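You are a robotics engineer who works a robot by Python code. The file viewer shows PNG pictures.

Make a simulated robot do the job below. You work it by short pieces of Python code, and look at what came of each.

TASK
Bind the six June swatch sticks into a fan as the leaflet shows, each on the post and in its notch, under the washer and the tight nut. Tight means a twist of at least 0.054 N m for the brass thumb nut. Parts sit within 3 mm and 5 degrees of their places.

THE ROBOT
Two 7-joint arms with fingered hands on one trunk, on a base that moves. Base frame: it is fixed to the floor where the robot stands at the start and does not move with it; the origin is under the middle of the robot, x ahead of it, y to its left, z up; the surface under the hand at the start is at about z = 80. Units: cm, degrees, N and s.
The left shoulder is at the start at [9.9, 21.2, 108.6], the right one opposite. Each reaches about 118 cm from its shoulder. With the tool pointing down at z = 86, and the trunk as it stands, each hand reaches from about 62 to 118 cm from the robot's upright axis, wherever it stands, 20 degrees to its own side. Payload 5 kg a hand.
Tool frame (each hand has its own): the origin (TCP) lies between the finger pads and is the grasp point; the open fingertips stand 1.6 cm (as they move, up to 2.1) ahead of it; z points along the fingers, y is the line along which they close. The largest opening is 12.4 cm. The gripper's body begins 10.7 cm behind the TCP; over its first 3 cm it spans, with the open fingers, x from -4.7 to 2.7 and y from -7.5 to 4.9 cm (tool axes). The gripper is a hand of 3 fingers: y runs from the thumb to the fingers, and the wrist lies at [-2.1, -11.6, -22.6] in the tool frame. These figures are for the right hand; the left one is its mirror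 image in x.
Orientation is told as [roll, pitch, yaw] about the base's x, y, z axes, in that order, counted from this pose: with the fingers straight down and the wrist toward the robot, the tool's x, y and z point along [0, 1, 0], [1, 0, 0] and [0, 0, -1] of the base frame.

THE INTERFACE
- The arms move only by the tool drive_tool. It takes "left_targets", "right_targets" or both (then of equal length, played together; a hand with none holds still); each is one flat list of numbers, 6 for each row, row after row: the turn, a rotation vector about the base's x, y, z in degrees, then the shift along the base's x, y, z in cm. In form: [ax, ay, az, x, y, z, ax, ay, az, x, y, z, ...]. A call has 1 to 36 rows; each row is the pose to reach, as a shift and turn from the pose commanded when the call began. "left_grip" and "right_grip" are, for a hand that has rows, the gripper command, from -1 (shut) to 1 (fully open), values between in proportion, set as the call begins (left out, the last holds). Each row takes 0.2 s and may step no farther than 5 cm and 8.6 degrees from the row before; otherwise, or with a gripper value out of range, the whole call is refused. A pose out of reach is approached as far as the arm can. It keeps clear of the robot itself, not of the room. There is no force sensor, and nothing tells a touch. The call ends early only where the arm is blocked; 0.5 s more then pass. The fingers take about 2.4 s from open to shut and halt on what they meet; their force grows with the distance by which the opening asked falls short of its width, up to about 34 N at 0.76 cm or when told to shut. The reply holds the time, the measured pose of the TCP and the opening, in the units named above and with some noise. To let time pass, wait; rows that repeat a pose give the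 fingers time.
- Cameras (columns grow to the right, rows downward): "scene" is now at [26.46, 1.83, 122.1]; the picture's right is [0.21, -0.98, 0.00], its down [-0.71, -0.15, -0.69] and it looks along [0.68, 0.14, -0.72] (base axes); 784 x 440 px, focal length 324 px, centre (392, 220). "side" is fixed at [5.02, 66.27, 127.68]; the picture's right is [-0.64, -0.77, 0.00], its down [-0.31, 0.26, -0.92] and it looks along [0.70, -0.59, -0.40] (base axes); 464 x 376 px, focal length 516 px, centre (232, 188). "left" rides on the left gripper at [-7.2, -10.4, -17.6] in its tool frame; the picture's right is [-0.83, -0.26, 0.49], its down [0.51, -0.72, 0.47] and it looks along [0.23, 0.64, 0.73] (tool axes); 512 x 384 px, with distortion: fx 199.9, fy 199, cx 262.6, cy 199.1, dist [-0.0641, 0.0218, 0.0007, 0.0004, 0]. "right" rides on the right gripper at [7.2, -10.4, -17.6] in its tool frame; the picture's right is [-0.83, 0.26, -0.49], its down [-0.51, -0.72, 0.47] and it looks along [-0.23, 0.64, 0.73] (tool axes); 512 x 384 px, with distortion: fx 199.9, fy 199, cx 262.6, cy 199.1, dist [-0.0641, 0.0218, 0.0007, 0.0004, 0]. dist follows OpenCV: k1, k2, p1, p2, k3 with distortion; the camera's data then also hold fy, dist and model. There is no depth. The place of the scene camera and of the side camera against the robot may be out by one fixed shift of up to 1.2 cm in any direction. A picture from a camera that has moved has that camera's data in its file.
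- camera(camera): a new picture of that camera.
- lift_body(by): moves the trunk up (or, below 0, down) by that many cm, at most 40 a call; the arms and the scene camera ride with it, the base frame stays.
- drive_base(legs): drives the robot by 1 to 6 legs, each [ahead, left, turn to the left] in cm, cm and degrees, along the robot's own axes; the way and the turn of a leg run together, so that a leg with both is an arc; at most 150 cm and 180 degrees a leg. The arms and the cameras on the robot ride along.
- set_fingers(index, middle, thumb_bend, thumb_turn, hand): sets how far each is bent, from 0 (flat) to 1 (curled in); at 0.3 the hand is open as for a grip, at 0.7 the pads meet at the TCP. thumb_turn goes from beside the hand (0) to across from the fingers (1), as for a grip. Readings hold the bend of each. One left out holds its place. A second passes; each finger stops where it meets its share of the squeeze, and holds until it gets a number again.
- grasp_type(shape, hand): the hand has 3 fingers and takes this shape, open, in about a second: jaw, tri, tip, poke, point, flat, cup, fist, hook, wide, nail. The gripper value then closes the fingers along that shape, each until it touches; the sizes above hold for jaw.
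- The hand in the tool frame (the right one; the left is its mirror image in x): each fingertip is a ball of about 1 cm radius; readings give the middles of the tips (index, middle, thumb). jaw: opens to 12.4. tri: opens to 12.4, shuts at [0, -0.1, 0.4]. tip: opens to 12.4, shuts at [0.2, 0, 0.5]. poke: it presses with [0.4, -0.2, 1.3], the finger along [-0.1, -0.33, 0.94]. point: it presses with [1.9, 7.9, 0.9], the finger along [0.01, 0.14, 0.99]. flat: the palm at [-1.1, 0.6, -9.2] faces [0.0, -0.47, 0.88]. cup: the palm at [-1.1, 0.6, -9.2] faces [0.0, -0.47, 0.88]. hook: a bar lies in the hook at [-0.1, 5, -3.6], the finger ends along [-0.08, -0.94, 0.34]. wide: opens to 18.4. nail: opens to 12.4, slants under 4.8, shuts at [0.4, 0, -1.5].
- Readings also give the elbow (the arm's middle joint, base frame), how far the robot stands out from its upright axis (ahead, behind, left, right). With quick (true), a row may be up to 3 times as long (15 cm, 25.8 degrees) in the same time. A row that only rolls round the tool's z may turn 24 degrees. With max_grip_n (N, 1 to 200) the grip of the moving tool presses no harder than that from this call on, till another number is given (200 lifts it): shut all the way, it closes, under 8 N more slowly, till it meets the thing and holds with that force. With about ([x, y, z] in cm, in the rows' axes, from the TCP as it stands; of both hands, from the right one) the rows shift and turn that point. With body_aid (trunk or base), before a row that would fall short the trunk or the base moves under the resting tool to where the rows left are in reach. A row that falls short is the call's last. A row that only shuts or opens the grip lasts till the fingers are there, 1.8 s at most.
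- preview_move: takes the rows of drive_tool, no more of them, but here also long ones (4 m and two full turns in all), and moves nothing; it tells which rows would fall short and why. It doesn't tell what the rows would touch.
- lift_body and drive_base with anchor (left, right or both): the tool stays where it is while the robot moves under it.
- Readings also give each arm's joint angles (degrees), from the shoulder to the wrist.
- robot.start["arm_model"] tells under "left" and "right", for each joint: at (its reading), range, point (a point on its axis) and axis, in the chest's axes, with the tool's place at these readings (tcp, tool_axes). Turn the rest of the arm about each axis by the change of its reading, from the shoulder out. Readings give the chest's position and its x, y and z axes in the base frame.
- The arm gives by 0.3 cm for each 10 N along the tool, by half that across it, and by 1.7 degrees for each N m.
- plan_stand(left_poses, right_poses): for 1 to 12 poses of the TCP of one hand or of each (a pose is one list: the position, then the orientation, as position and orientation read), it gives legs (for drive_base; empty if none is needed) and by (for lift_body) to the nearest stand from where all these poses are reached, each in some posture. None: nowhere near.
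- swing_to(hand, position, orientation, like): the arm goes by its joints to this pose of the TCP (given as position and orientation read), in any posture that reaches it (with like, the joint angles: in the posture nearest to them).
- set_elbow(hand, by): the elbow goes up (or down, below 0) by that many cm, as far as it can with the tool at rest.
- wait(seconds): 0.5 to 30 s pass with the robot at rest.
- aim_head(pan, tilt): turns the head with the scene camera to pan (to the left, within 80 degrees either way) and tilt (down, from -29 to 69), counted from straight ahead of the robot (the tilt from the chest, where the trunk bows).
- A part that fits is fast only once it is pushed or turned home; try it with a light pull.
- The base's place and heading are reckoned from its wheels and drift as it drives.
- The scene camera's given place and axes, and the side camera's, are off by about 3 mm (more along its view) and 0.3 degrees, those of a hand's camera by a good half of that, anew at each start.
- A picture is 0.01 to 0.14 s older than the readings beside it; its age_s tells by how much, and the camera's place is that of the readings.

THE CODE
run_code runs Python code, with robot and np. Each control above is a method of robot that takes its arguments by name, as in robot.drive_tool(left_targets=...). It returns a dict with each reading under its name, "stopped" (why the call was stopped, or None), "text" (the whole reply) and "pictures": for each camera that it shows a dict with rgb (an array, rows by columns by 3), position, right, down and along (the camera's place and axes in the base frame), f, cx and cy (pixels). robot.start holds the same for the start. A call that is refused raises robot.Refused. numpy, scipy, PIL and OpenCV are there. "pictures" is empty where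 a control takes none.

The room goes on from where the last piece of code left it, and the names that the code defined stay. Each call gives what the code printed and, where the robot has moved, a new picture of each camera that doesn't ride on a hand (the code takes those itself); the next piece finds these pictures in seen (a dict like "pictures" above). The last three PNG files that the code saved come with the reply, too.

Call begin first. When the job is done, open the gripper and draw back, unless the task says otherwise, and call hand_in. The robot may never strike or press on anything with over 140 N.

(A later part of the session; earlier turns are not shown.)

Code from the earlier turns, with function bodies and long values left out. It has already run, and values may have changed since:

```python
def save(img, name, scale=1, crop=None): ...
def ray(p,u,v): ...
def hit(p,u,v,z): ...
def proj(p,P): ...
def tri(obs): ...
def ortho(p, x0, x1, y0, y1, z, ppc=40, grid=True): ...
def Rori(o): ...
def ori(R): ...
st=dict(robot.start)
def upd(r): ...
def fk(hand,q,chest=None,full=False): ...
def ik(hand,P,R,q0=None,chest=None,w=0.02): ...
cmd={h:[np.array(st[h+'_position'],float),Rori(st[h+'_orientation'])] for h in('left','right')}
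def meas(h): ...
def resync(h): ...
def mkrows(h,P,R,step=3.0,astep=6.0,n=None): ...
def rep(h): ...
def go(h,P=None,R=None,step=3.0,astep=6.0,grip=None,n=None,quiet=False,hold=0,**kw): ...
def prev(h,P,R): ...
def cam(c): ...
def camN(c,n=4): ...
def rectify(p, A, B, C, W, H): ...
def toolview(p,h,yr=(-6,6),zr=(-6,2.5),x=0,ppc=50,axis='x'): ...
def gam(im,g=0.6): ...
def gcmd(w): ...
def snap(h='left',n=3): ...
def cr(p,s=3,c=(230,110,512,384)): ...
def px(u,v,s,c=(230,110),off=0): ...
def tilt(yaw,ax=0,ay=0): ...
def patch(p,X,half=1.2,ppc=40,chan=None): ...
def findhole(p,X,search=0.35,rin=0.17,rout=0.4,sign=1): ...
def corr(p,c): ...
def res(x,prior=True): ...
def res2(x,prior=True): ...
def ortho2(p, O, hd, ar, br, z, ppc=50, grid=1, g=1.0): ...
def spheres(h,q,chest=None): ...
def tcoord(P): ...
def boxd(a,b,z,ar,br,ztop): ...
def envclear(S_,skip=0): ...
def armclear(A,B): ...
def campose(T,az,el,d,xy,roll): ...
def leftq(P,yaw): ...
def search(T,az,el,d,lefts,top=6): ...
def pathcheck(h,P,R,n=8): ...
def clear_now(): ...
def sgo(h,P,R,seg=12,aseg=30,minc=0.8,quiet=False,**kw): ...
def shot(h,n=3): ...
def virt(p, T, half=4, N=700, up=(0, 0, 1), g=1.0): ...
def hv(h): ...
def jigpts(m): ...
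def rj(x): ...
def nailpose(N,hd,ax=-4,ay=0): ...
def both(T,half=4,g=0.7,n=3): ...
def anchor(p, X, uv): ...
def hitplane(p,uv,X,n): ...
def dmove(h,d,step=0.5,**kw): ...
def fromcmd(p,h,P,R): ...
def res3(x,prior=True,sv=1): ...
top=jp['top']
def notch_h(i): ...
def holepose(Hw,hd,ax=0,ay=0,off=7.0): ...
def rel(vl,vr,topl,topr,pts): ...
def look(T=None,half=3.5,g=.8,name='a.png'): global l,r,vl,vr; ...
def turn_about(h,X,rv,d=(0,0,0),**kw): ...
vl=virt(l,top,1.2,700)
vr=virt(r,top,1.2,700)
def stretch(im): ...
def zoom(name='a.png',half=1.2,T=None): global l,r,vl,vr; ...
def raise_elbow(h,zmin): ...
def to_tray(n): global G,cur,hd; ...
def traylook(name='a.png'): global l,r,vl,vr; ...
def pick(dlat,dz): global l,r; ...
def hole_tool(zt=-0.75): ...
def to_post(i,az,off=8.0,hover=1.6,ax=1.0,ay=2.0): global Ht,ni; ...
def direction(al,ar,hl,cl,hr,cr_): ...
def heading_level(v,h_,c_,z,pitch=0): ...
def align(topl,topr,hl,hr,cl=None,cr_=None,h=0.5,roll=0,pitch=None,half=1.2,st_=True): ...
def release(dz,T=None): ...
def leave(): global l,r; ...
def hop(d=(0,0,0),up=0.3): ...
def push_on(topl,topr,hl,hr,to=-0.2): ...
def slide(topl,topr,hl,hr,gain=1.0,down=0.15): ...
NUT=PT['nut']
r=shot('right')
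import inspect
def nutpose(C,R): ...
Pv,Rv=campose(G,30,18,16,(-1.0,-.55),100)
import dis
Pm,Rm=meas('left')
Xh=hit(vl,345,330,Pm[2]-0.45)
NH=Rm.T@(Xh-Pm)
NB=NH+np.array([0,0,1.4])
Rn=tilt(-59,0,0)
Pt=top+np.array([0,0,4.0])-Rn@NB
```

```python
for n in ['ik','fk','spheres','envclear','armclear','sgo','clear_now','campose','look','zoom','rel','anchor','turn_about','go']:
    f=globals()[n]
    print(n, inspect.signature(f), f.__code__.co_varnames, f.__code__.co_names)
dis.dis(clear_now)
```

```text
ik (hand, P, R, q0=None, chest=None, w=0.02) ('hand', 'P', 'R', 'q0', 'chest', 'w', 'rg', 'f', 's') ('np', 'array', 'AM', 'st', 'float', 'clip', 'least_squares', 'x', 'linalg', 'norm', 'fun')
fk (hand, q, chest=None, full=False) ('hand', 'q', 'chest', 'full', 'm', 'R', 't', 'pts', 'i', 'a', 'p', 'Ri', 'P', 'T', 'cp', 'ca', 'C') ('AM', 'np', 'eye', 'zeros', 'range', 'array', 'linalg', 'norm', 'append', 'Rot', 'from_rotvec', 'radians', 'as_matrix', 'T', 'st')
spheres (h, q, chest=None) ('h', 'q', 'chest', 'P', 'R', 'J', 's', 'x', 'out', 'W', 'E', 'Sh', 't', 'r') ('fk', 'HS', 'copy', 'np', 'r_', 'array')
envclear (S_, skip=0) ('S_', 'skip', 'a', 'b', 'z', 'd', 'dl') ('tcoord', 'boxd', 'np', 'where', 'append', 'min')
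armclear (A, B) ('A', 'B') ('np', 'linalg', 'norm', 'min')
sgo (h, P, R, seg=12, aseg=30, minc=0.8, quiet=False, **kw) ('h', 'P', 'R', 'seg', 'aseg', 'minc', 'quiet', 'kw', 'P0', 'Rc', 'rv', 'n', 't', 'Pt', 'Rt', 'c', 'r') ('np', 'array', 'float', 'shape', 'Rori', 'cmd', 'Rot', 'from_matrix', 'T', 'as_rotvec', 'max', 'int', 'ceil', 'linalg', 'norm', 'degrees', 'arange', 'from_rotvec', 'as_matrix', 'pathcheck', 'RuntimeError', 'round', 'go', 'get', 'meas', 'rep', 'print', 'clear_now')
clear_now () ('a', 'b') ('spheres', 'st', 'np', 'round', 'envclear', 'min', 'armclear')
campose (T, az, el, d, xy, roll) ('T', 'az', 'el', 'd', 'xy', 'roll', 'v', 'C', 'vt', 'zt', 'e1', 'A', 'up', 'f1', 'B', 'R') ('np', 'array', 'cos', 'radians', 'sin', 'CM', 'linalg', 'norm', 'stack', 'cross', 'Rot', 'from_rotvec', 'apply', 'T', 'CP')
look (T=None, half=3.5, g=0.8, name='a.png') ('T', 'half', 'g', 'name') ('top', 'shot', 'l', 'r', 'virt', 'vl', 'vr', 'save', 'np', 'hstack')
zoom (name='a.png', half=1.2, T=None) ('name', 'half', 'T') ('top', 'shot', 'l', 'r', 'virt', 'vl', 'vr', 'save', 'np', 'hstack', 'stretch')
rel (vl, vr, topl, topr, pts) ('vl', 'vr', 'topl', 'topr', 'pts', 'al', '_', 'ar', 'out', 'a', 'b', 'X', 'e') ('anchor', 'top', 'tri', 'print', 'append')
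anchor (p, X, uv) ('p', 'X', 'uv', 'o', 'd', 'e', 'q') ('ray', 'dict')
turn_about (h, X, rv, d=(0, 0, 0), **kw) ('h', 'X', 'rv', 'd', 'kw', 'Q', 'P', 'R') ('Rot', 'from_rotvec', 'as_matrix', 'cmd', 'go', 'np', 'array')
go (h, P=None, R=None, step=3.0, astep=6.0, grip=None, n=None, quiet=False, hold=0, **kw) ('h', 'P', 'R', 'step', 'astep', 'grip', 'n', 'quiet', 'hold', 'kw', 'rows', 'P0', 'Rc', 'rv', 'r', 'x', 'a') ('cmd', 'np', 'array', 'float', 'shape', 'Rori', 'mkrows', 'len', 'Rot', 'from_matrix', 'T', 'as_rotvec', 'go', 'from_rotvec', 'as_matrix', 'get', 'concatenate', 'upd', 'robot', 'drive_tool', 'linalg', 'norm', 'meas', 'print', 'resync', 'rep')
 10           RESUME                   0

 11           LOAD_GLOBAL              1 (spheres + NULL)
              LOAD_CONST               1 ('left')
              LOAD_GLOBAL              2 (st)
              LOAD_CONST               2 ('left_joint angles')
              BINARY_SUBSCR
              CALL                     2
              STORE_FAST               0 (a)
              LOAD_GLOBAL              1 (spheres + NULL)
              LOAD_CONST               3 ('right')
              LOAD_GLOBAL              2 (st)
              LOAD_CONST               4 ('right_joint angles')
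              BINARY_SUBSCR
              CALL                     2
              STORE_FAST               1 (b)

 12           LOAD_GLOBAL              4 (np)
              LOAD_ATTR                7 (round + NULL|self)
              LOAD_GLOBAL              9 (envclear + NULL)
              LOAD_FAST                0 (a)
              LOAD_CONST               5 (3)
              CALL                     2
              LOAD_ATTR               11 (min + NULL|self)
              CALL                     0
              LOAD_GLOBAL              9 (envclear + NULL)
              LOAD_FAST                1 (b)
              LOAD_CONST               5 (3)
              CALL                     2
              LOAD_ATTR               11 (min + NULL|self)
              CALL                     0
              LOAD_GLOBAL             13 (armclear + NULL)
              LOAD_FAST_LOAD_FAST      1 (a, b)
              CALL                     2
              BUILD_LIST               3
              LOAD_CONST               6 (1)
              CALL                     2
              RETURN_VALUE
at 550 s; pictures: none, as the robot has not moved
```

```python
ql0=np.array(st['left_joint angles'])
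LS={}
for direction in (range(-60,61,20),range(-80,-161,-20)):
    q_=ql0.copy()
    for yw in direction:
        Ry=tilt(yw,0,0); Py=top+np.array([0,0,-0.5])-Ry@NB
        o_=ik('left',Py,Ry,q0=q_)
        q_=o_[0]
        LS[yw]=spheres('left',q_)
        print(yw,np.round(q_),np.round(o_[1],2),'env',np.round(envclear(LS[yw],3).min(),1))
qr0=np.array([128.6, 14.9, -102.8, 123.9, 9.6, -105.6, 70.1])
for az in (28,):
  for el in (8,14,20,27):
    for d_ in (17.5,20):
      for xy,roll in (((-.95,-.5),120),((-1.05,-.6),125),((-1.0,-.55),100),((-1.0,-.55),110)):
        Pc,Rc_=campose(top,az,el,d_,xy,roll)
        o_=ik('right',Pc,Rc_,q0=qr0)
        S_=spheres('right',o_[0])
        print(az,el,d_,xy,roll,np.round(Pc,1),'ik',np.round(o_[1],2),'env',np.round(envclear(S_,0).min(),1),'arm',[round(float(armclear(LS[y_],S_)),1) for y_ in (20,-20,-60,-100,-120)])
```

```text
-60 [ 99.  75. -62. 121.  96. -60. -18.] 0.0 env 6.9
-40 [ 99.  76. -62. 127.  80. -59.  10.] 0.0 env 6.9
-20 [ 98.  75. -61. 132.  64. -66.  38.] 0.0 env 6.9
0 [ 98.  72. -61. 135.  53. -80.  62.] 0.0 env 6.9
20 [ 99.  66. -62. 136.  48. -96.  82.] 0.0 env 7.0
40 [ 100.   59.  -63.  134.   47. -113.   99.] 0.0 env 7.0
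60 [ 122.   56.  -88.  130.   59. -115.  127.] 0.0 env 6.9
-80 [ 99.  71. -60. 115. 108. -69. -41.] 0.0 env 6.9
-100 [100.  66. -60. 109. 114. -81. -60.] 0.0 env 6.9
-120 [102.  60. -60. 104. 117. -93. -76.] 0.0 env 6.9
-140 [ 103.   55.  -62.  101.  117. -105.  -90.] 0.0 env 6.9
-160 [ 106.   51.  -64.   99.  116. -115. -104.] 0.0 env 6.9
28 8 17.5 (-0.95, -0.5) 120 [67.1 10.4 90.4] ik 0.0 env 4.1 arm [3.7, 8.5, 6.4, 4.9, 5.0]
28 8 17.5 (-1.05, -0.6) 125 [66.5  8.6 88.6] ik 0.0 env 2.5 arm [5.2, 10.3, 8.2, 6.7, 6.8]
28 8 17.5 (-1.0, -0.55) 100 [66.3 12.3 95.8] ik 0.0 env 5.0 arm [0.2, 5.2, 4.8, 3.8, 3.5]
28 8 17.5 (-1.0, -0.55) 110 [66.7 10.8 93.1] ik 0.0 env 5.2 arm [1.9, 7.1, 6.1, 4.4, 4.4]
28 8 20 (-0.95, -0.5) 120 [64.9  9.2 90.7] ik 0.0 env 4.8 arm [3.2, 9.3, 8.1, 6.6, 6.4]
28 8 20 (-1.05, -0.6) 125 [64.3  7.5 88.9] ik 0.0 env 4.0 arm [5.3, 11.0, 10.0, 8.3, 8.2]
28 8 20 (-1.0, -0.55) 100 [64.1 11.2 96.1] ik 0.0 env 6.7 arm [-1.6, 5.3, 6.3, 5.1, 5.2]
28 8 20 (-1.0, -0.55) 110 [64.5  9.6 93.5] ik 0.0 env 6.7 arm [0.8, 7.5, 7.4, 6.2, 5.9]
28 14 17.5 (-0.95, -0.5) 120 [67.6 10.6 90.8] ik 0.0 env 4.9 arm [2.4, 7.5, 5.7, 4.5, 4.7]
28 14 17.5 (-1.05, -0.6) 125 [66.8  8.8 89.1] ik 0.0 env 3.4 arm [3.9, 8.4, 7.5, 6.2, 6.1]
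28 14 17.5 (-1.0, -0.55) 100 [67.3 12.9 96.1] ik 0.0 env 6.6 arm [-1.2, 4.5, 4.3, 3.3, 3.3]
28 14 17.5 (-1.0, -0.55) 110 [67.5 11.2 93.5] ik 0.0 env 6.7 arm [0.6, 6.3, 5.3, 3.9, 4.1]
28 14 20 (-0.95, -0.5) 120 [65.5  9.5 91.4] ik 0.0 env 5.7 arm [2.3, 8.4, 7.5, 5.9, 5.9]
28 14 20 (-1.05, -0.6) 125 [64.7  7.7 89.7] ik 0.0 env 4.8 arm [3.9, 9.5, 9.2, 7.6, 7.6]
28 14 20 (-1.0, -0.55) 100 [65.2 11.7 96.7] ik 0.0 env 8.3 arm [-1.2, 4.4, 5.6, 4.8, 4.8]
28 14 20 (-1.0, -0.55) 110 [65.3 10.  94.1] ik 0.0 env 8.2 arm [0.5, 6.5, 6.8, 5.6, 5.4]
28 20 17.5 (-0.95, -0.5) 120 [68.2 10.9 91.1] ik 0.0 env 5.6 arm [1.5, 5.9, 5.0, 4.1, 4.0]
28 20 17.5 (-1.05, -0.6) 125 [67.2  9.  89.6] ik 0.0 env 4.3 arm [2.7, 6.7, 6.8, 5.7, 5.3]
28 20 17.5 (-1.0, -0.55) 100 [68.3 13.4 96.3] ik 0.0 env 8.1 arm [-1.9, 3.2, 4.0, 3.1, 2.7]
28 20 17.5 (-1.0, -0.55) 110 [68.3 11.6 93.8] ik 0.0 env 7.2 arm [-0.4, 4.6, 4.6, 3.6, 3.4]
28 20 20 (-0.95, -0.5) 120 [66.1  9.8 91.9] ik 0.0 env 6.6 arm [0.8, 6.8, 6.7, 5.4, 5.6]
28 20 20 (-1.05, -0.6) 125 [65.2  7.9 90.4] ik 0.0 env 5.7 arm [2.3, 7.6, 8.4, 7.1, 7.2]
28 20 20 (-1.0, -0.55) 100 [66.3 12.3 97.2] ik 0.0 env 9.8 arm [-3.0, 3.8, 5.1, 4.6, 4.5]
28 20 20 (-1.0, -0.55) 110 [66.2 10.5 94.6] ik 0.0 env 8.6 arm [-1.1, 5.6, 6.3, 5.1, 5.1]
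28 27 17.5 (-0.95, -0.5) 120 [68.9 11.3 91.3] ik 0.0 env 6.0 arm [-0.2, 4.0, 4.4, 3.4, 3.2]
28 27 17.5 (-1.05, -0.6) 125 [67.8  9.3 90.1] ik 0.0 env 5.3 arm [0.7, 4.3, 6.1, 4.7, 4.5]
28 27 17.5 (-1.0, -0.55) 100 [69.6 14.1 96.4] ik 0.0 env 9.2 arm [-1.6, 1.5, 3.4, 2.5, 2.1]
28 27 17.5 (-1.0, -0.55) 110 [69.2 12.1 94. ] ik 0.0 env 7.7 arm [-1.0, 2.9, 3.9, 3.0, 2.7]
28 27 20 (-0.95, -0.5) 120 [66.9 10.2 92.5] ik 0.0 env 7.5 arm [-0.4, 4.9, 5.9, 5.0, 5.1]
28 27 20 (-1.05, -0.6) 125 [65.8  8.2 91.2] ik 0.0 env 6.8 arm [0.9, 5.6, 7.6, 6.6, 6.3]
28 27 20 (-1.0, -0.55) 100 [67.6 13.  97.5] ik 0.0 env 10.5 arm [-3.9, 2.4, 4.7, 4.4, 4.2]
28 27 20 (-1.0, -0.55) 110 [67.2 11.1 95.1] ik 0.0 env 9.1 arm [-2.3, 3.7, 5.6, 4.8, 4.8]
at 550 s; pictures: none, as the robot has not moved
```

```python
Pc,Rc_=campose(top,30,12,17.5,(-.95,-.5),120)
sgo('right',[72,-6,102],Rori([-50,-30,38]))
sgo('right',Pc+np.array([0,-6,8]),Rc_)
sgo('right',Pc,Rc_)
dmove('left',[0,0,-1.8],step=0.6)
rep('left')
look(top+np.array([0,0,1.3]),3.2)
```

```text
right pos [ 72.1   -5.87 101.95] ori [-50.0, -30.0, 38.2] err [ 0.1   0.13 -0.05] [ 0.  -0.   0.2] w 1.47 elbow [48.61, -48.95, 114.52] q [132.0, 39.3, -97.1, 135.3, 10.4, -94.7, 54.4]
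clear [11.4 20.  22. ]
right pos [67.95  4.51 98.76] ori [-42.3, -47.3, 31.8] err [-0.08 -0.22  0.12] [-0.02 -0.24 -0.22] w 1.47 elbow [54.94, -37.41, 108.05] q [123.6, 24.0, -100.0, 133.5, -8.5, -111.0, 69.0]
clear [11.3 14.6 12.9]
right pos [67.98 10.54 90.73] ori [-42.4, -47.2, 31.8] err [-0.05 -0.19  0.09] [-0.13 -0.19 -0.3 ] w 1.47 elbow [55.95, -30.63, 102.49] q [117.5, 15.4, -105.3, 125.1, -14.9, -112.9, 72.1]
clear [11.3  6.1  5.7]
left pos [62.43 27.22 88.91] ori [0.0, -0.1, -59.0] err [-0.    0.18 -0.13] [-0.09 -0.05  0.  ] w 0.66 elbow [24.77, 66.45, 105.37] q [101.0, 74.5, -60.5, 121.2, 97.1, -62.4, -15.9]
at 557 s; pictures: scene, side, a.png
```

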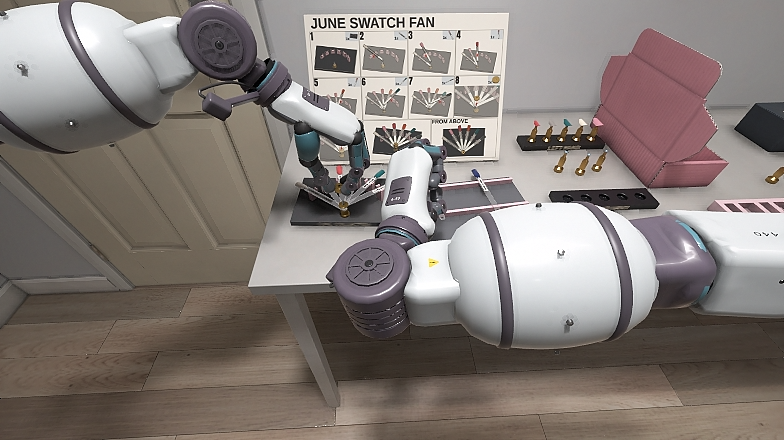

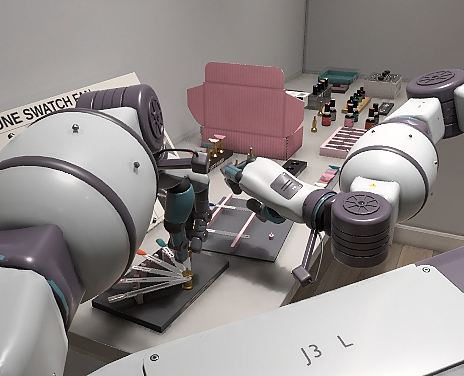

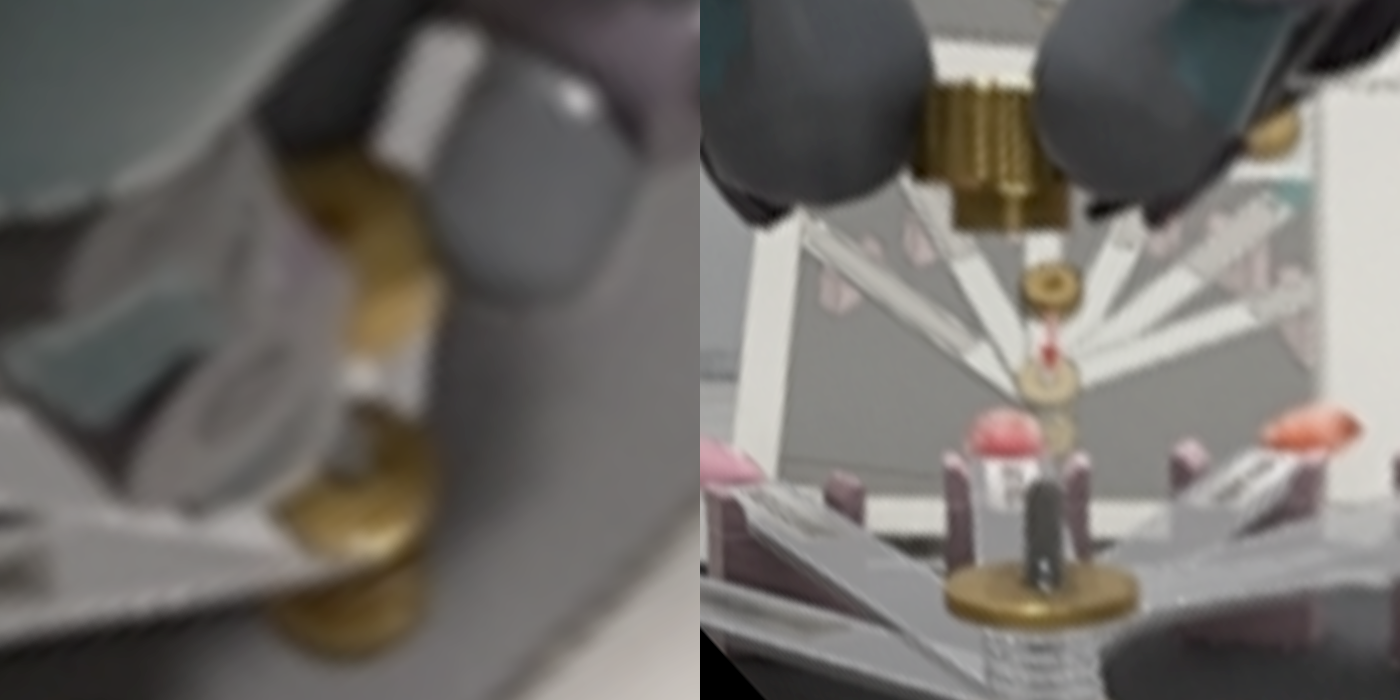

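```python
dmove('left',[0.23,-0.20,-1.6],step=0.4)
rep('left')
look(top+np.array([0,0,0.4]),2.0)
```

```text
left pos [62.6  26.96 87.38] ori [0.0, 0.0, -59.0] err [-0.06  0.12 -0.06] [0. 0. 0.] w 0.67 elbow [25.21, 66.13, 105.05] q [99.7, 74.2, -61.0, 121.0, 95.9, -61.2, -16.1]
at 559 s; pictures: scene, side, a.png
```

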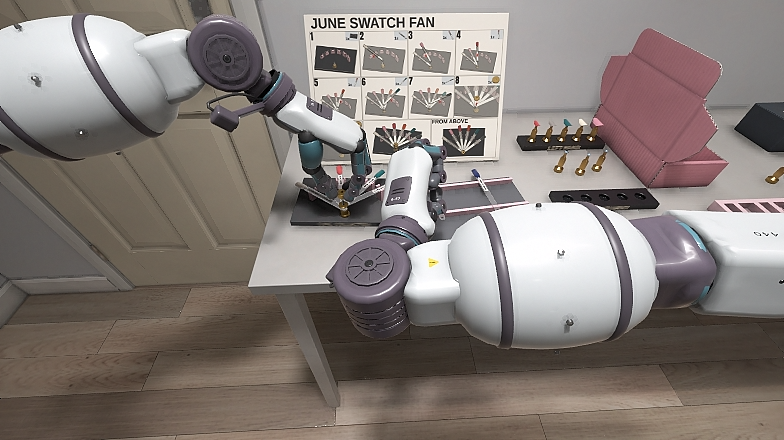

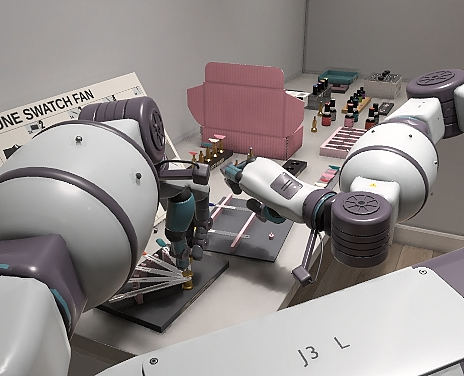

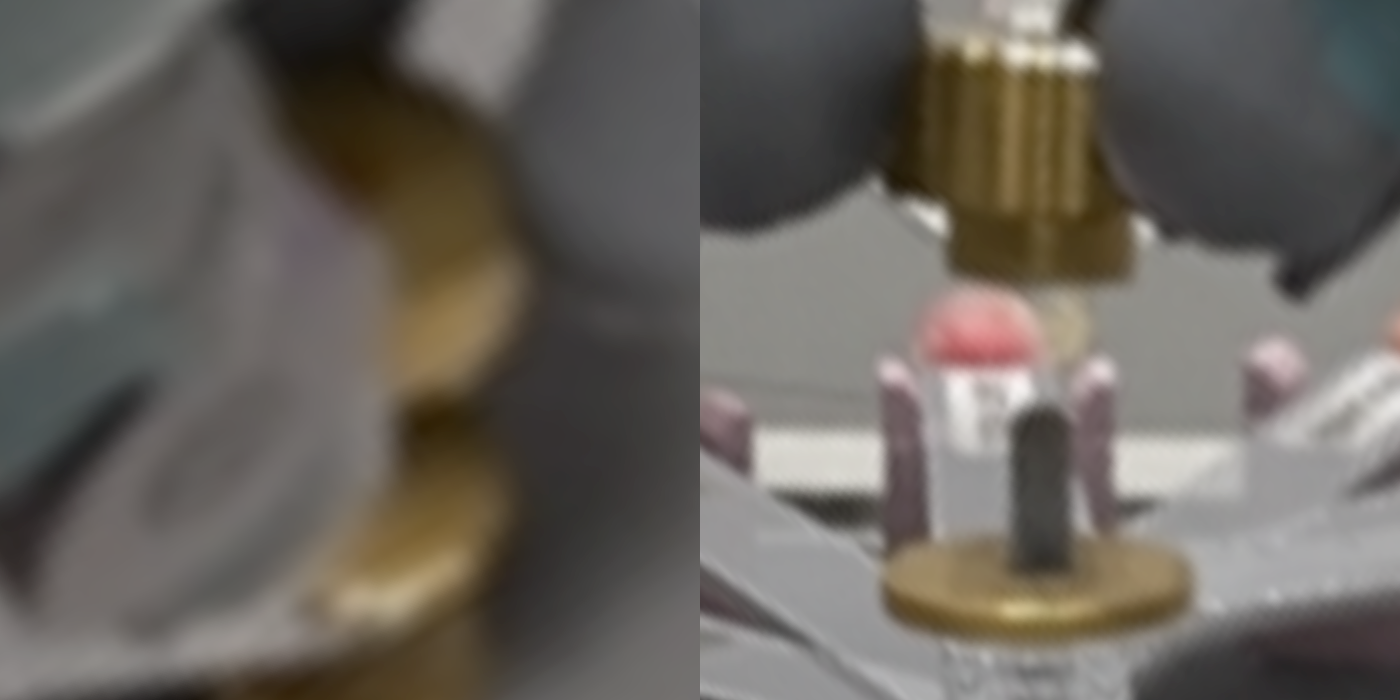

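```python
dmove('left',[0,0,-0.6],step=0.2)
rep('left')
look(top+np.array([0,0,0.4]),2.0,name='b.png')
```

```text
left pos [62.62 26.96 86.72] ori [0.0, -0.1, -59.0] err [-0.04  0.12 -0.12] [-0.09 -0.05  0.  ] w 0.67 elbow [24.58, 66.09, 104.67] q [99.1, 74.2, -61.2, 121.0, 95.5, -60.6, -16.3]
at 560 s; pictures: scene, side, b.png
```

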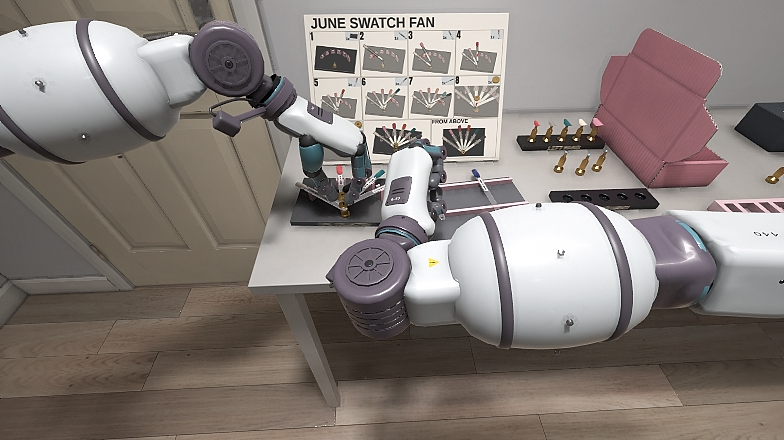

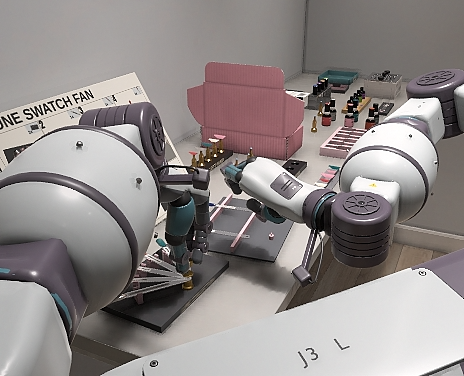

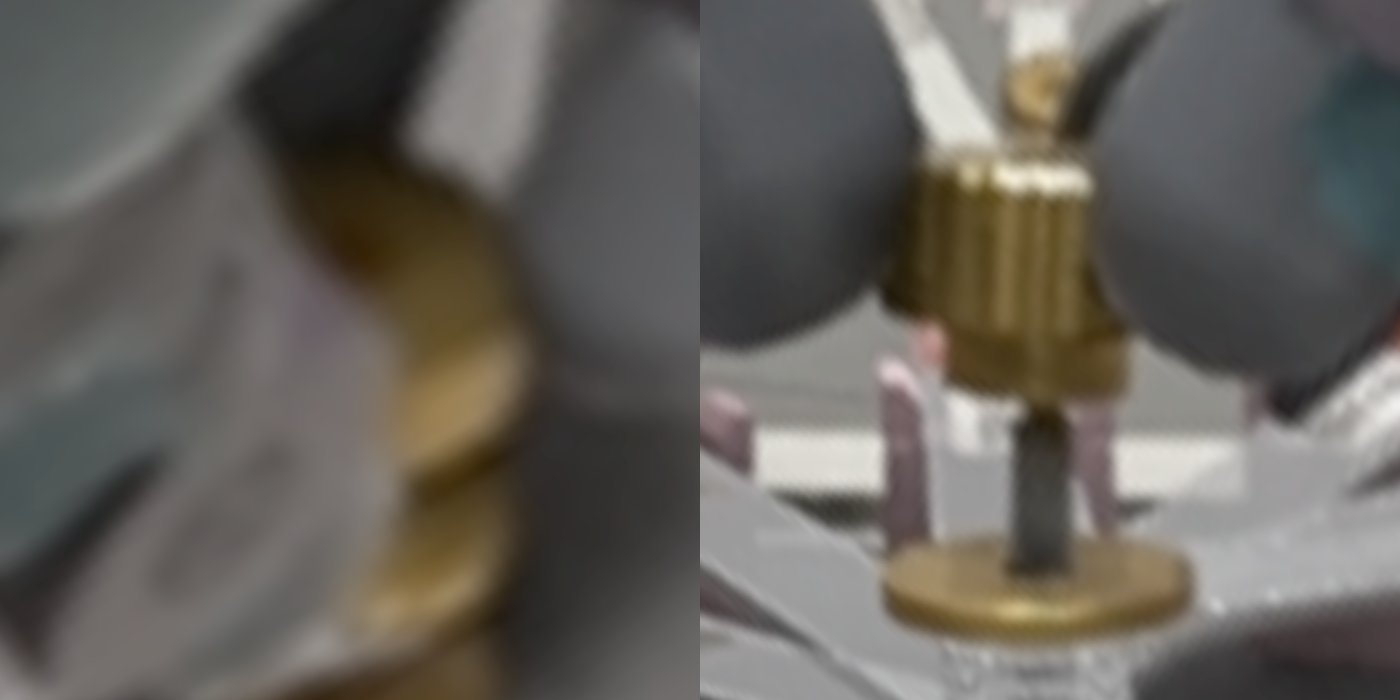

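```python
Pb=cmd['left'][0]+cmd['left'][1]@NB
print(Pb)
turn_about('left',Pb,-2.0*np.array([np.cos(np.radians(30)),np.sin(np.radians(30)),0]),d=(0.01,-0.015,0.1),astep=1.0,step=0.2)
look(top+np.array([0,0,0.4]),2.0,name='b.png')
dmove('left',[0,0,-0.45],step=0.15)
rep('left')
look(top+np.array([0,0,0.4]),2.0)
```

```text
[62.9   26.723 84.99 ]
left pos [62.53 27.04 86.5 ] ori [-0.2, -1.8, -58.9] err [-0.11  0.15  0.02] [0.09 0.24 0.09] w 0.66 elbow [24.28, 66.55, 104.84] q [98.0, 75.1, -60.9, 121.0, 96.7, -58.3, -17.8]
at 562 s; pictures: scene, side, b.png, a.png
```

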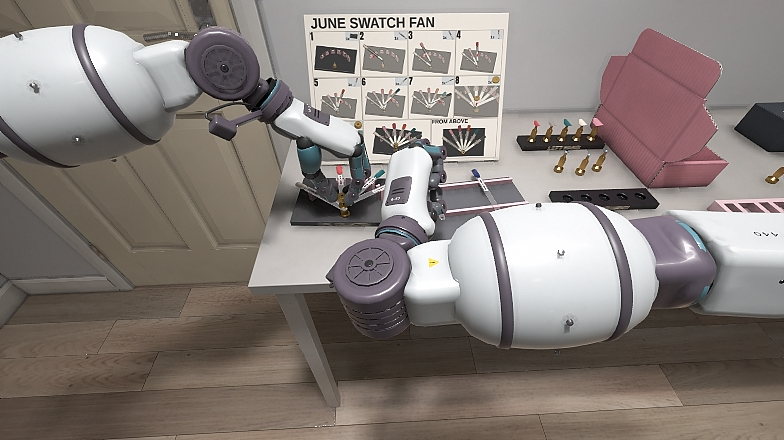

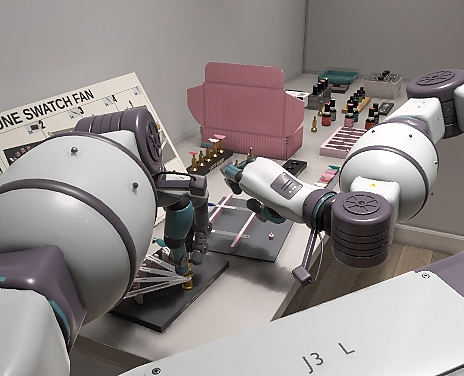

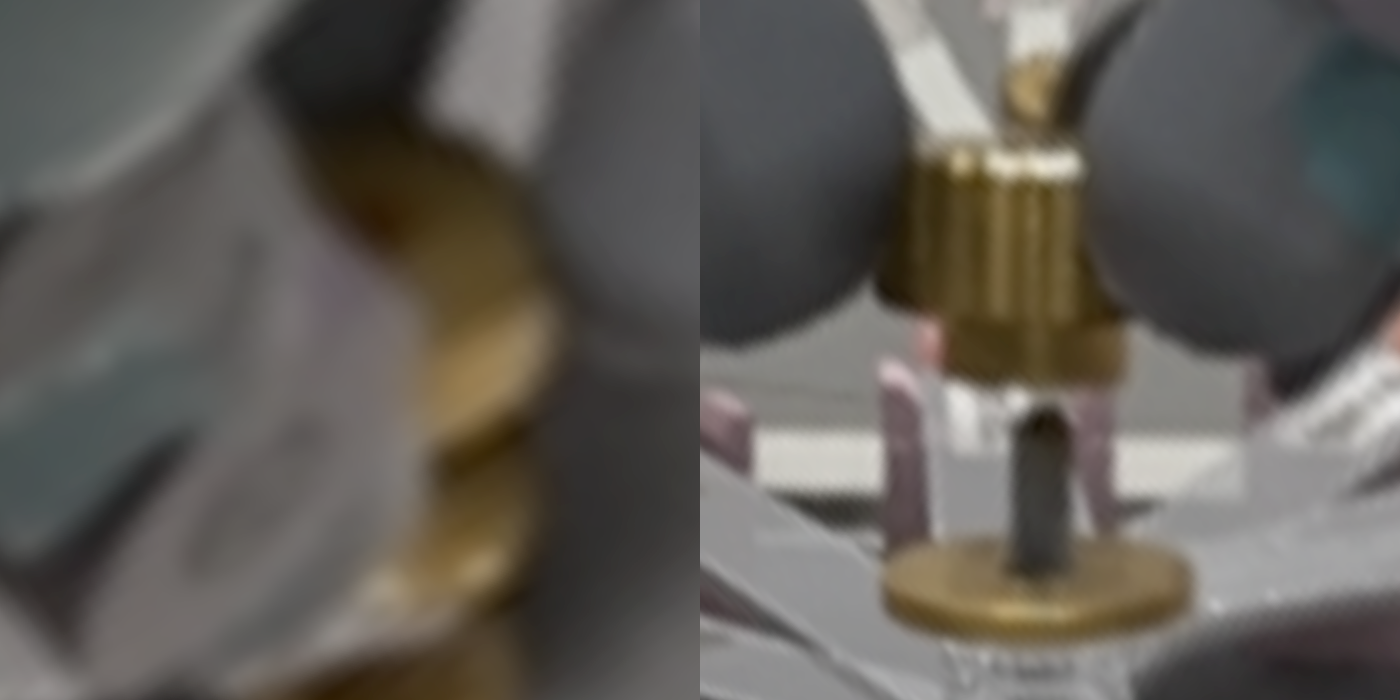

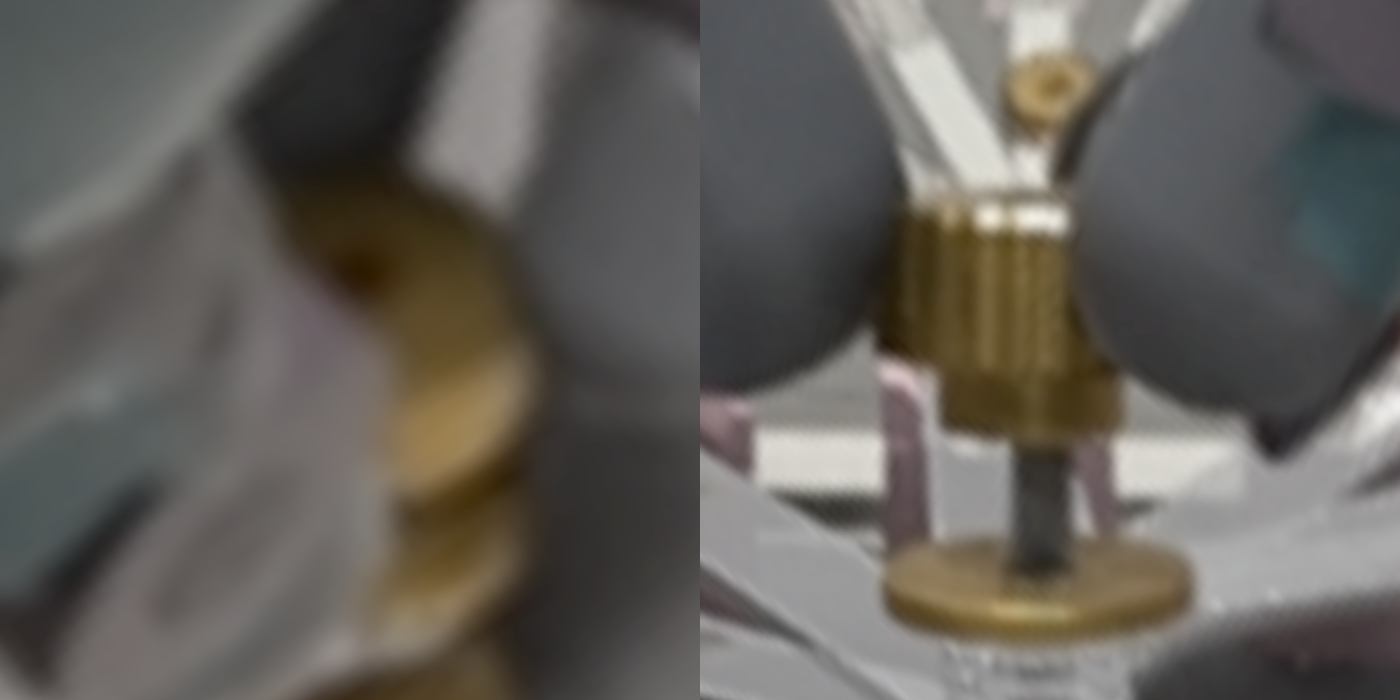

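```python
NB=np.array([-0.03,0.11,1.85])
def bore(): return cmd['left'][0]+cmd['left'][1]@NB
print(bore())
def rlook(name='a.png',half=2.0,T=None,N=700):
    global r,vr
    T=top+np.array([0,0,0.2]) if T is None else T
    r=shot('right'); o=virt(r,T,half,N,g=0.8)
    return o
o=rlook(); print(type(o), [type(x) for x in o] if isinstance(o,tuple) else None)
turn_about('left',bore(),[0,0,-25],d=(0.03,-0.05,-0.05),astep=5.0,step=0.3)
rep('left'); print(st['left_fingertips'])
look(top+np.array([0,0,0.4]),2.0)
```

```text
[62.702 26.72  84.636]
<class 'dict'> None
left pos [62.81 27.03 86.41] ori [0.0, -1.9, -84.2] err [ 0.07  0.18 -0.02] [ 0.1  -0.02 -0.2 ] w 0.59 elbow [27.72, 65.02, 103.18] q [98.3, 69.7, -59.7, 112.6, 111.1, -70.0, -47.1]
[[-1.24, 1.29, 0.42], [1.25, 1.28, 0.62], [-0.03, -1.51, 0.41]]
at 563 s; pictures: scene, side, a.png
```

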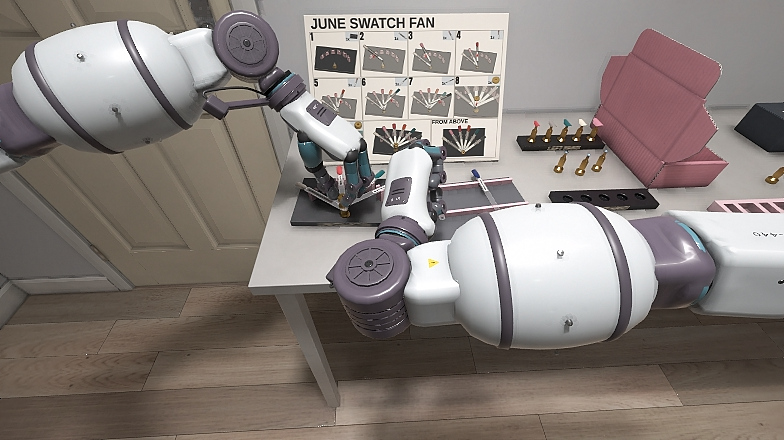

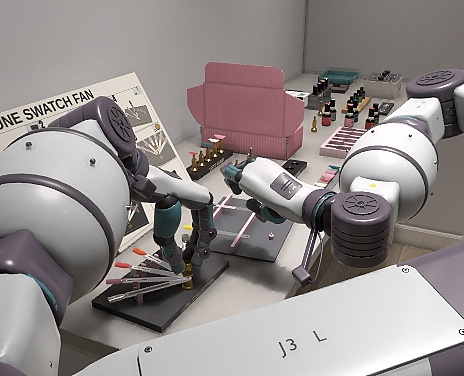

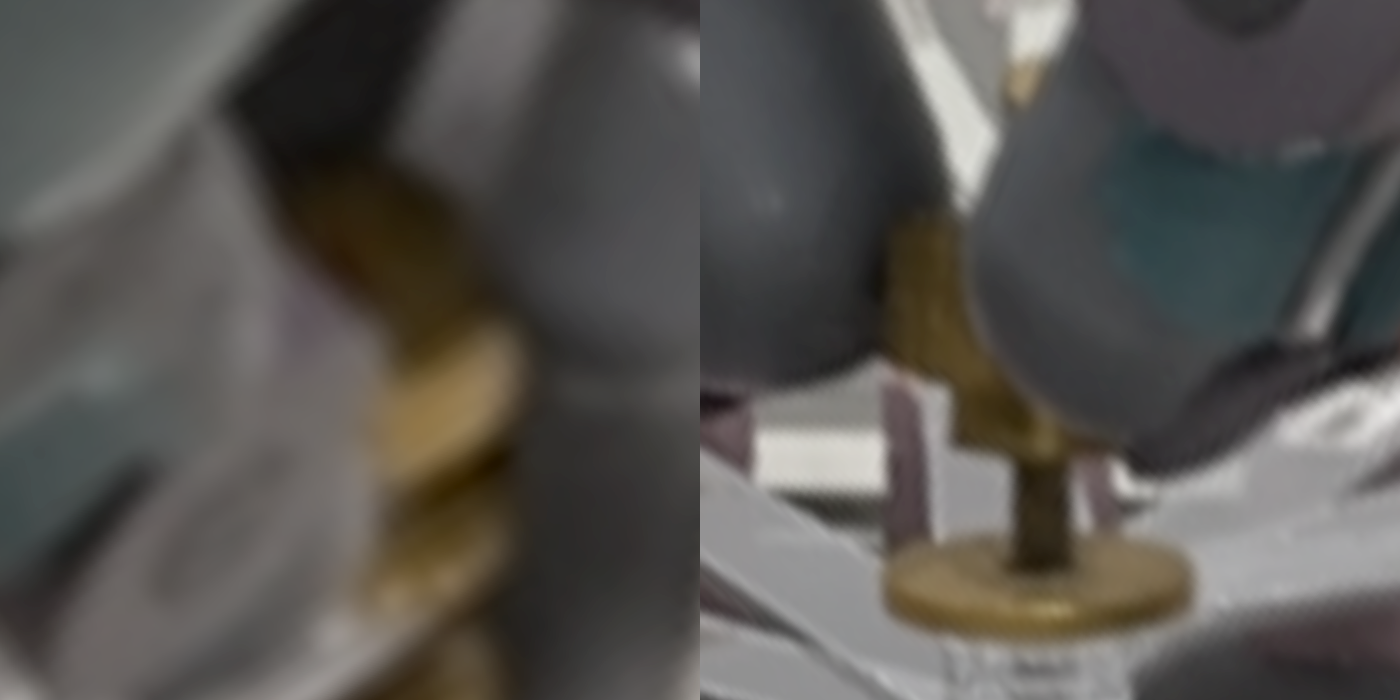

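```python
def rpanel(half=1.6,N=560,T=None):
    global r,vr
    T=top+np.array([0,0,0.1]) if T is None else T
    r=shot('right'); vr=virt(r,T,half,N,g=0.8); return vr['rgb']
a0=rpanel()
dmove('left',[0,0,-0.2],step=0.1)
rep('left')
a1=rpanel()
save(np.hstack([a0,a1]),'a.png')
```

```text
left pos [62.68 27.   86.19] ori [0.0, -1.8, -84.1] err [-0.06  0.15 -0.04] [ 0.2  -0.01 -0.1 ] w 0.59 elbow [27.84, 64.85, 103.17] q [98.1, 69.7, -59.8, 112.7, 110.8, -69.8, -47.0]
at 564 s; pictures: scene, side, a.png
```

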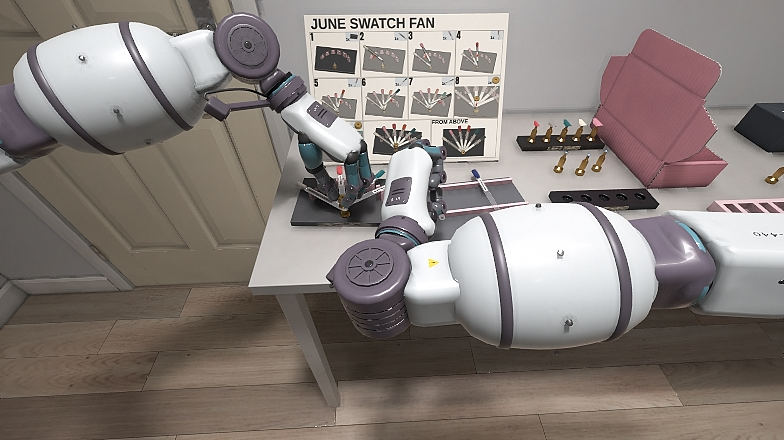

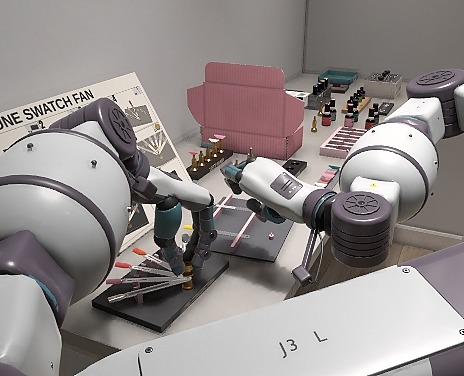

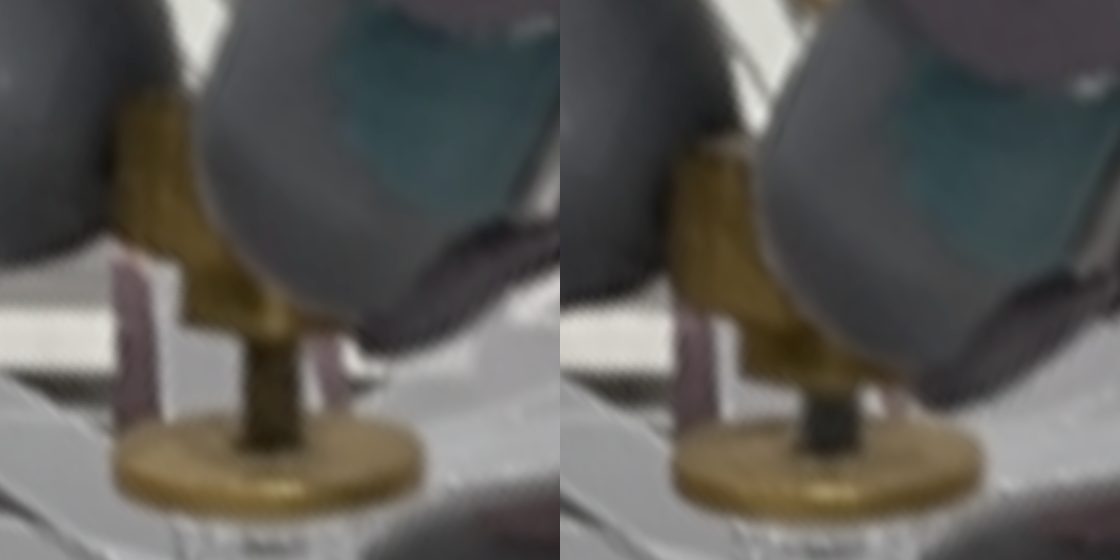

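```python
a0=a1
dmove('left',[0,0,-0.2],step=0.1)
rep('left'); print(st['left_fingertips'])
a1=rpanel()
save(np.hstack([a0,a1]),'a.png')
```

```text
left pos [62.68 26.98 86.15] ori [0.0, -1.8, -84.1] err [-0.06  0.13  0.12] [ 0.2  -0.01 -0.1 ] w 0.6 elbow [27.81, 65.12, 102.74] q [98.1, 69.7, -59.8, 112.8, 110.7, -69.7, -47.0]
[[-1.21, 1.24, 0.42], [1.19, 1.19, 0.64], [-0.03, -1.51, 0.41]]
at 565 s; pictures: scene, side, a.png
```

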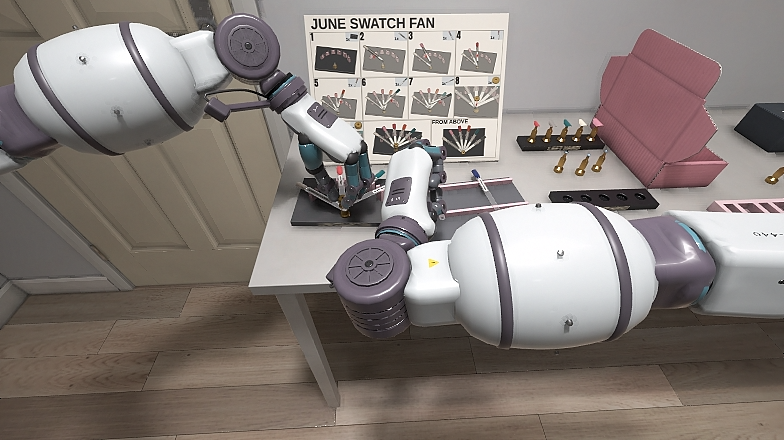

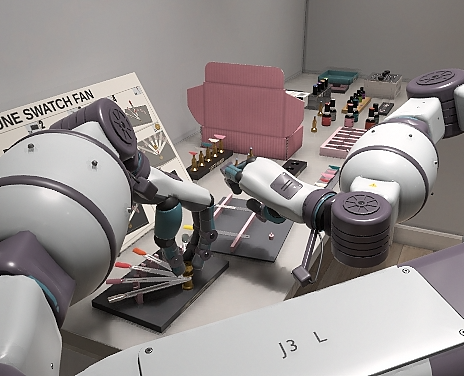

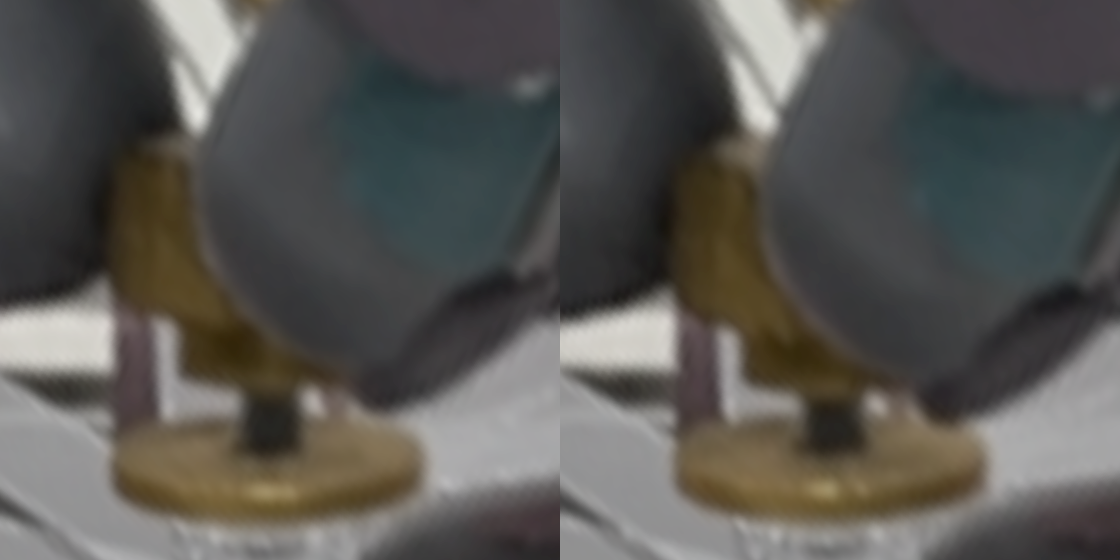

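```python
AX=bore().copy(); print(AX)
def yaw_now():
    Rr=cmd['left'][1]; return np.degrees(np.arctan2(Rr[1,1],Rr[0,1]))
def turn_to(yw,dz=0,astep=7.0,**kw):
    a_=yw-yaw_now()
    # several short chords so the axis stays put
    X_=np.array([AX[0],AX[1],cmd['left'][0][2]])
    return turn_about('left',X_,[0,0,a_],d=(0,0,dz),astep=astep,step=0.5,**kw)
print(yaw_now())
turn_to(-130,dz=-0.03,astep=6)
rep('left'); print(st['left_fingertips'],clear_now())
a0=rpanel()
go('left',grip=gcmd(2.4),hold=3)
a1=rpanel()
turn_to(-59)
rep('left')
a2=rpanel()
save(np.hstack([a0,a1,a2]),'a.png')
```

```text
[62.732 26.67  84.186]
-83.99939057959202
left pos [62.91 26.84 86.1 ] ori [0.1, -1.9, -129.9] err [0.04 0.06 0.1 ] [-0.01 -0.17  0.1 ] w 0.72 elbow [36.34, 59.9, 100.69] q [102.2, 57.3, -61.4, 100.6, 118.8, -98.6, -83.8]
[[-1.33, 1.35, 0.52], [1.17, 1.23, 0.46], [-0.11, -1.48, 0.38]] [6.6 6.3 5.2]
left pos [62.97 26.98 85.92] ori [0.1, -1.9, -129.9] err [ 0.1   0.2  -0.08] [-0.01 -0.17  0.1 ] w 2.26 elbow [36.34, 59.9, 100.69] q [102.1, 57.4, -61.4, 100.6, 118.8, -98.5, -83.8]
left pos [62.69 26.92 85.88] ori [-0.1, -1.9, -59.2] err [ 0.02  0.08 -0.12] [ 0.05  0.11 -0.2 ] w 2.26 elbow [24.23, 66.64, 104.05] q [96.7, 74.8, -60.3, 120.8, 96.2, -58.0, -18.2]
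at 571 s; pictures: scene, side, a.png
```

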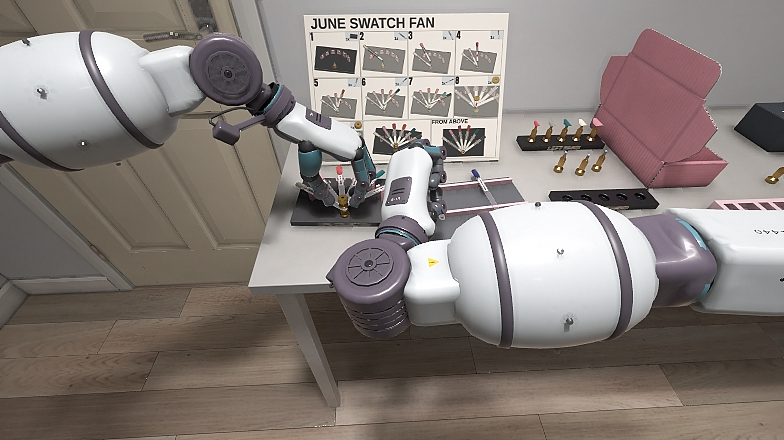

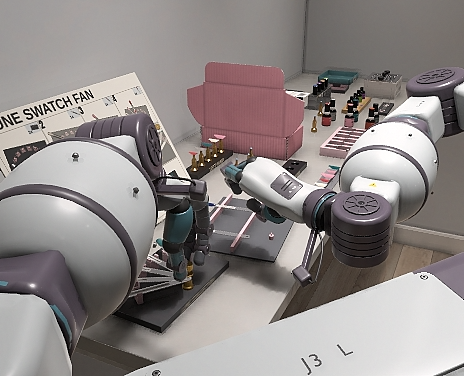

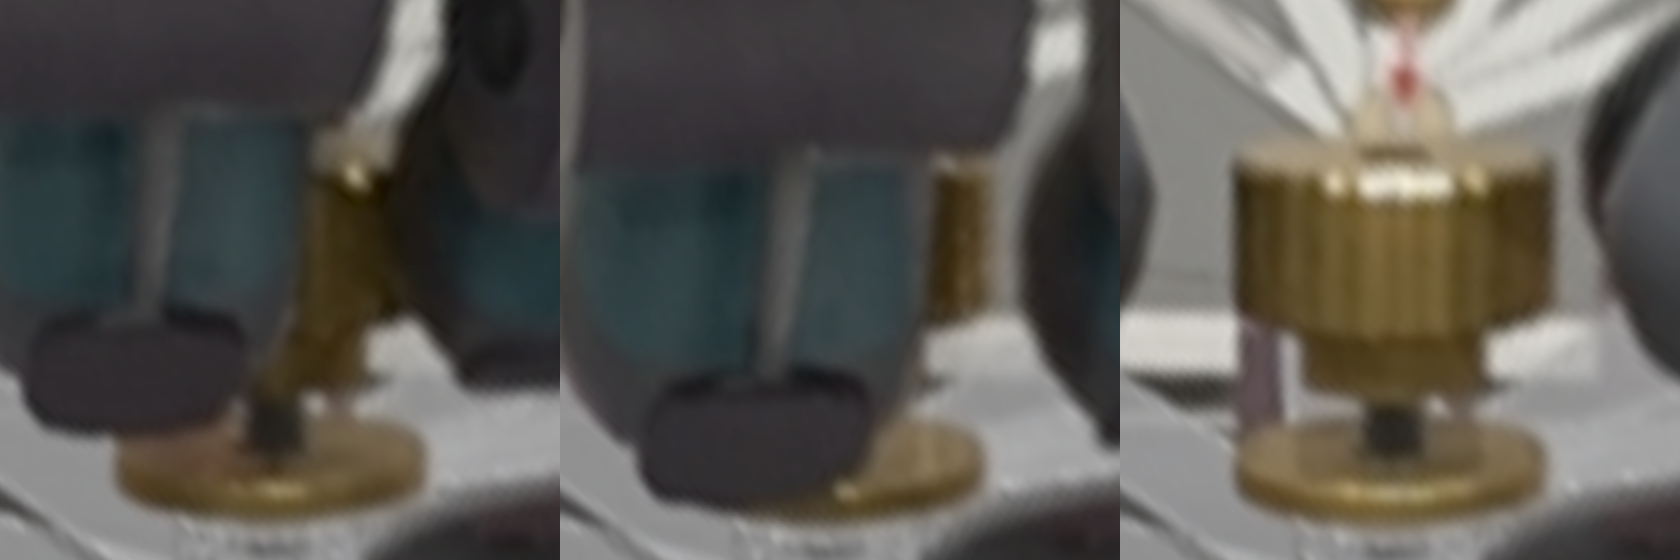

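```python
ZS=cmd['left'][0][2]; print(ZS)
def stroke(y0=0,y1=-130,F=5,press=0.15,z=None,view=True,pic=False):
    z=ZS if z is None else z
    turn_to(y0,dz=z-cmd['left'][0][2],astep=8)
    go('left',grip=-1,hold=4,max_grip_n=F,quiet=True)
    w0=st['left_width']; f0=st['left_fingertips']; p0=st['left_position']
    turn_to(y0-20,dz=-press,astep=7)
    turn_to(y1,astep=7)
    print('w',w0,st['left_width'],'tips',f0,st['left_fingertips'],'pos',p0,st['left_position'],st['left_orientation'],st['stopped'])
    im=rpanel() if pic else None
    go('left',grip=gcmd(2.4),hold=3,quiet=True)
    if view:
        turn_to(-59,dz=z-cmd['left'][0][2],astep=8)
    return im
hist=[a2]
im=stroke(pic=True)
hist.append(rpanel())
save(np.hstack([hist[-2],hist[-1]]),'a.png')
```

```text
86.00142769420505
w 0.46 0.41 tips [[-1.15, 1.32, 0.55], [1.16, 1.22, 0.48], [0.0, -1.57, 0.44]] [[-1.24, 1.26, 0.47], [1.24, 1.08, 0.44], [-0.02, -1.51, 0.4]] pos [62.45, 26.79, 86.07] [62.78, 26.88, 85.81] [0.3, -2.1, -130.1] None
at 585 s; pictures: scene, side, a.png
```

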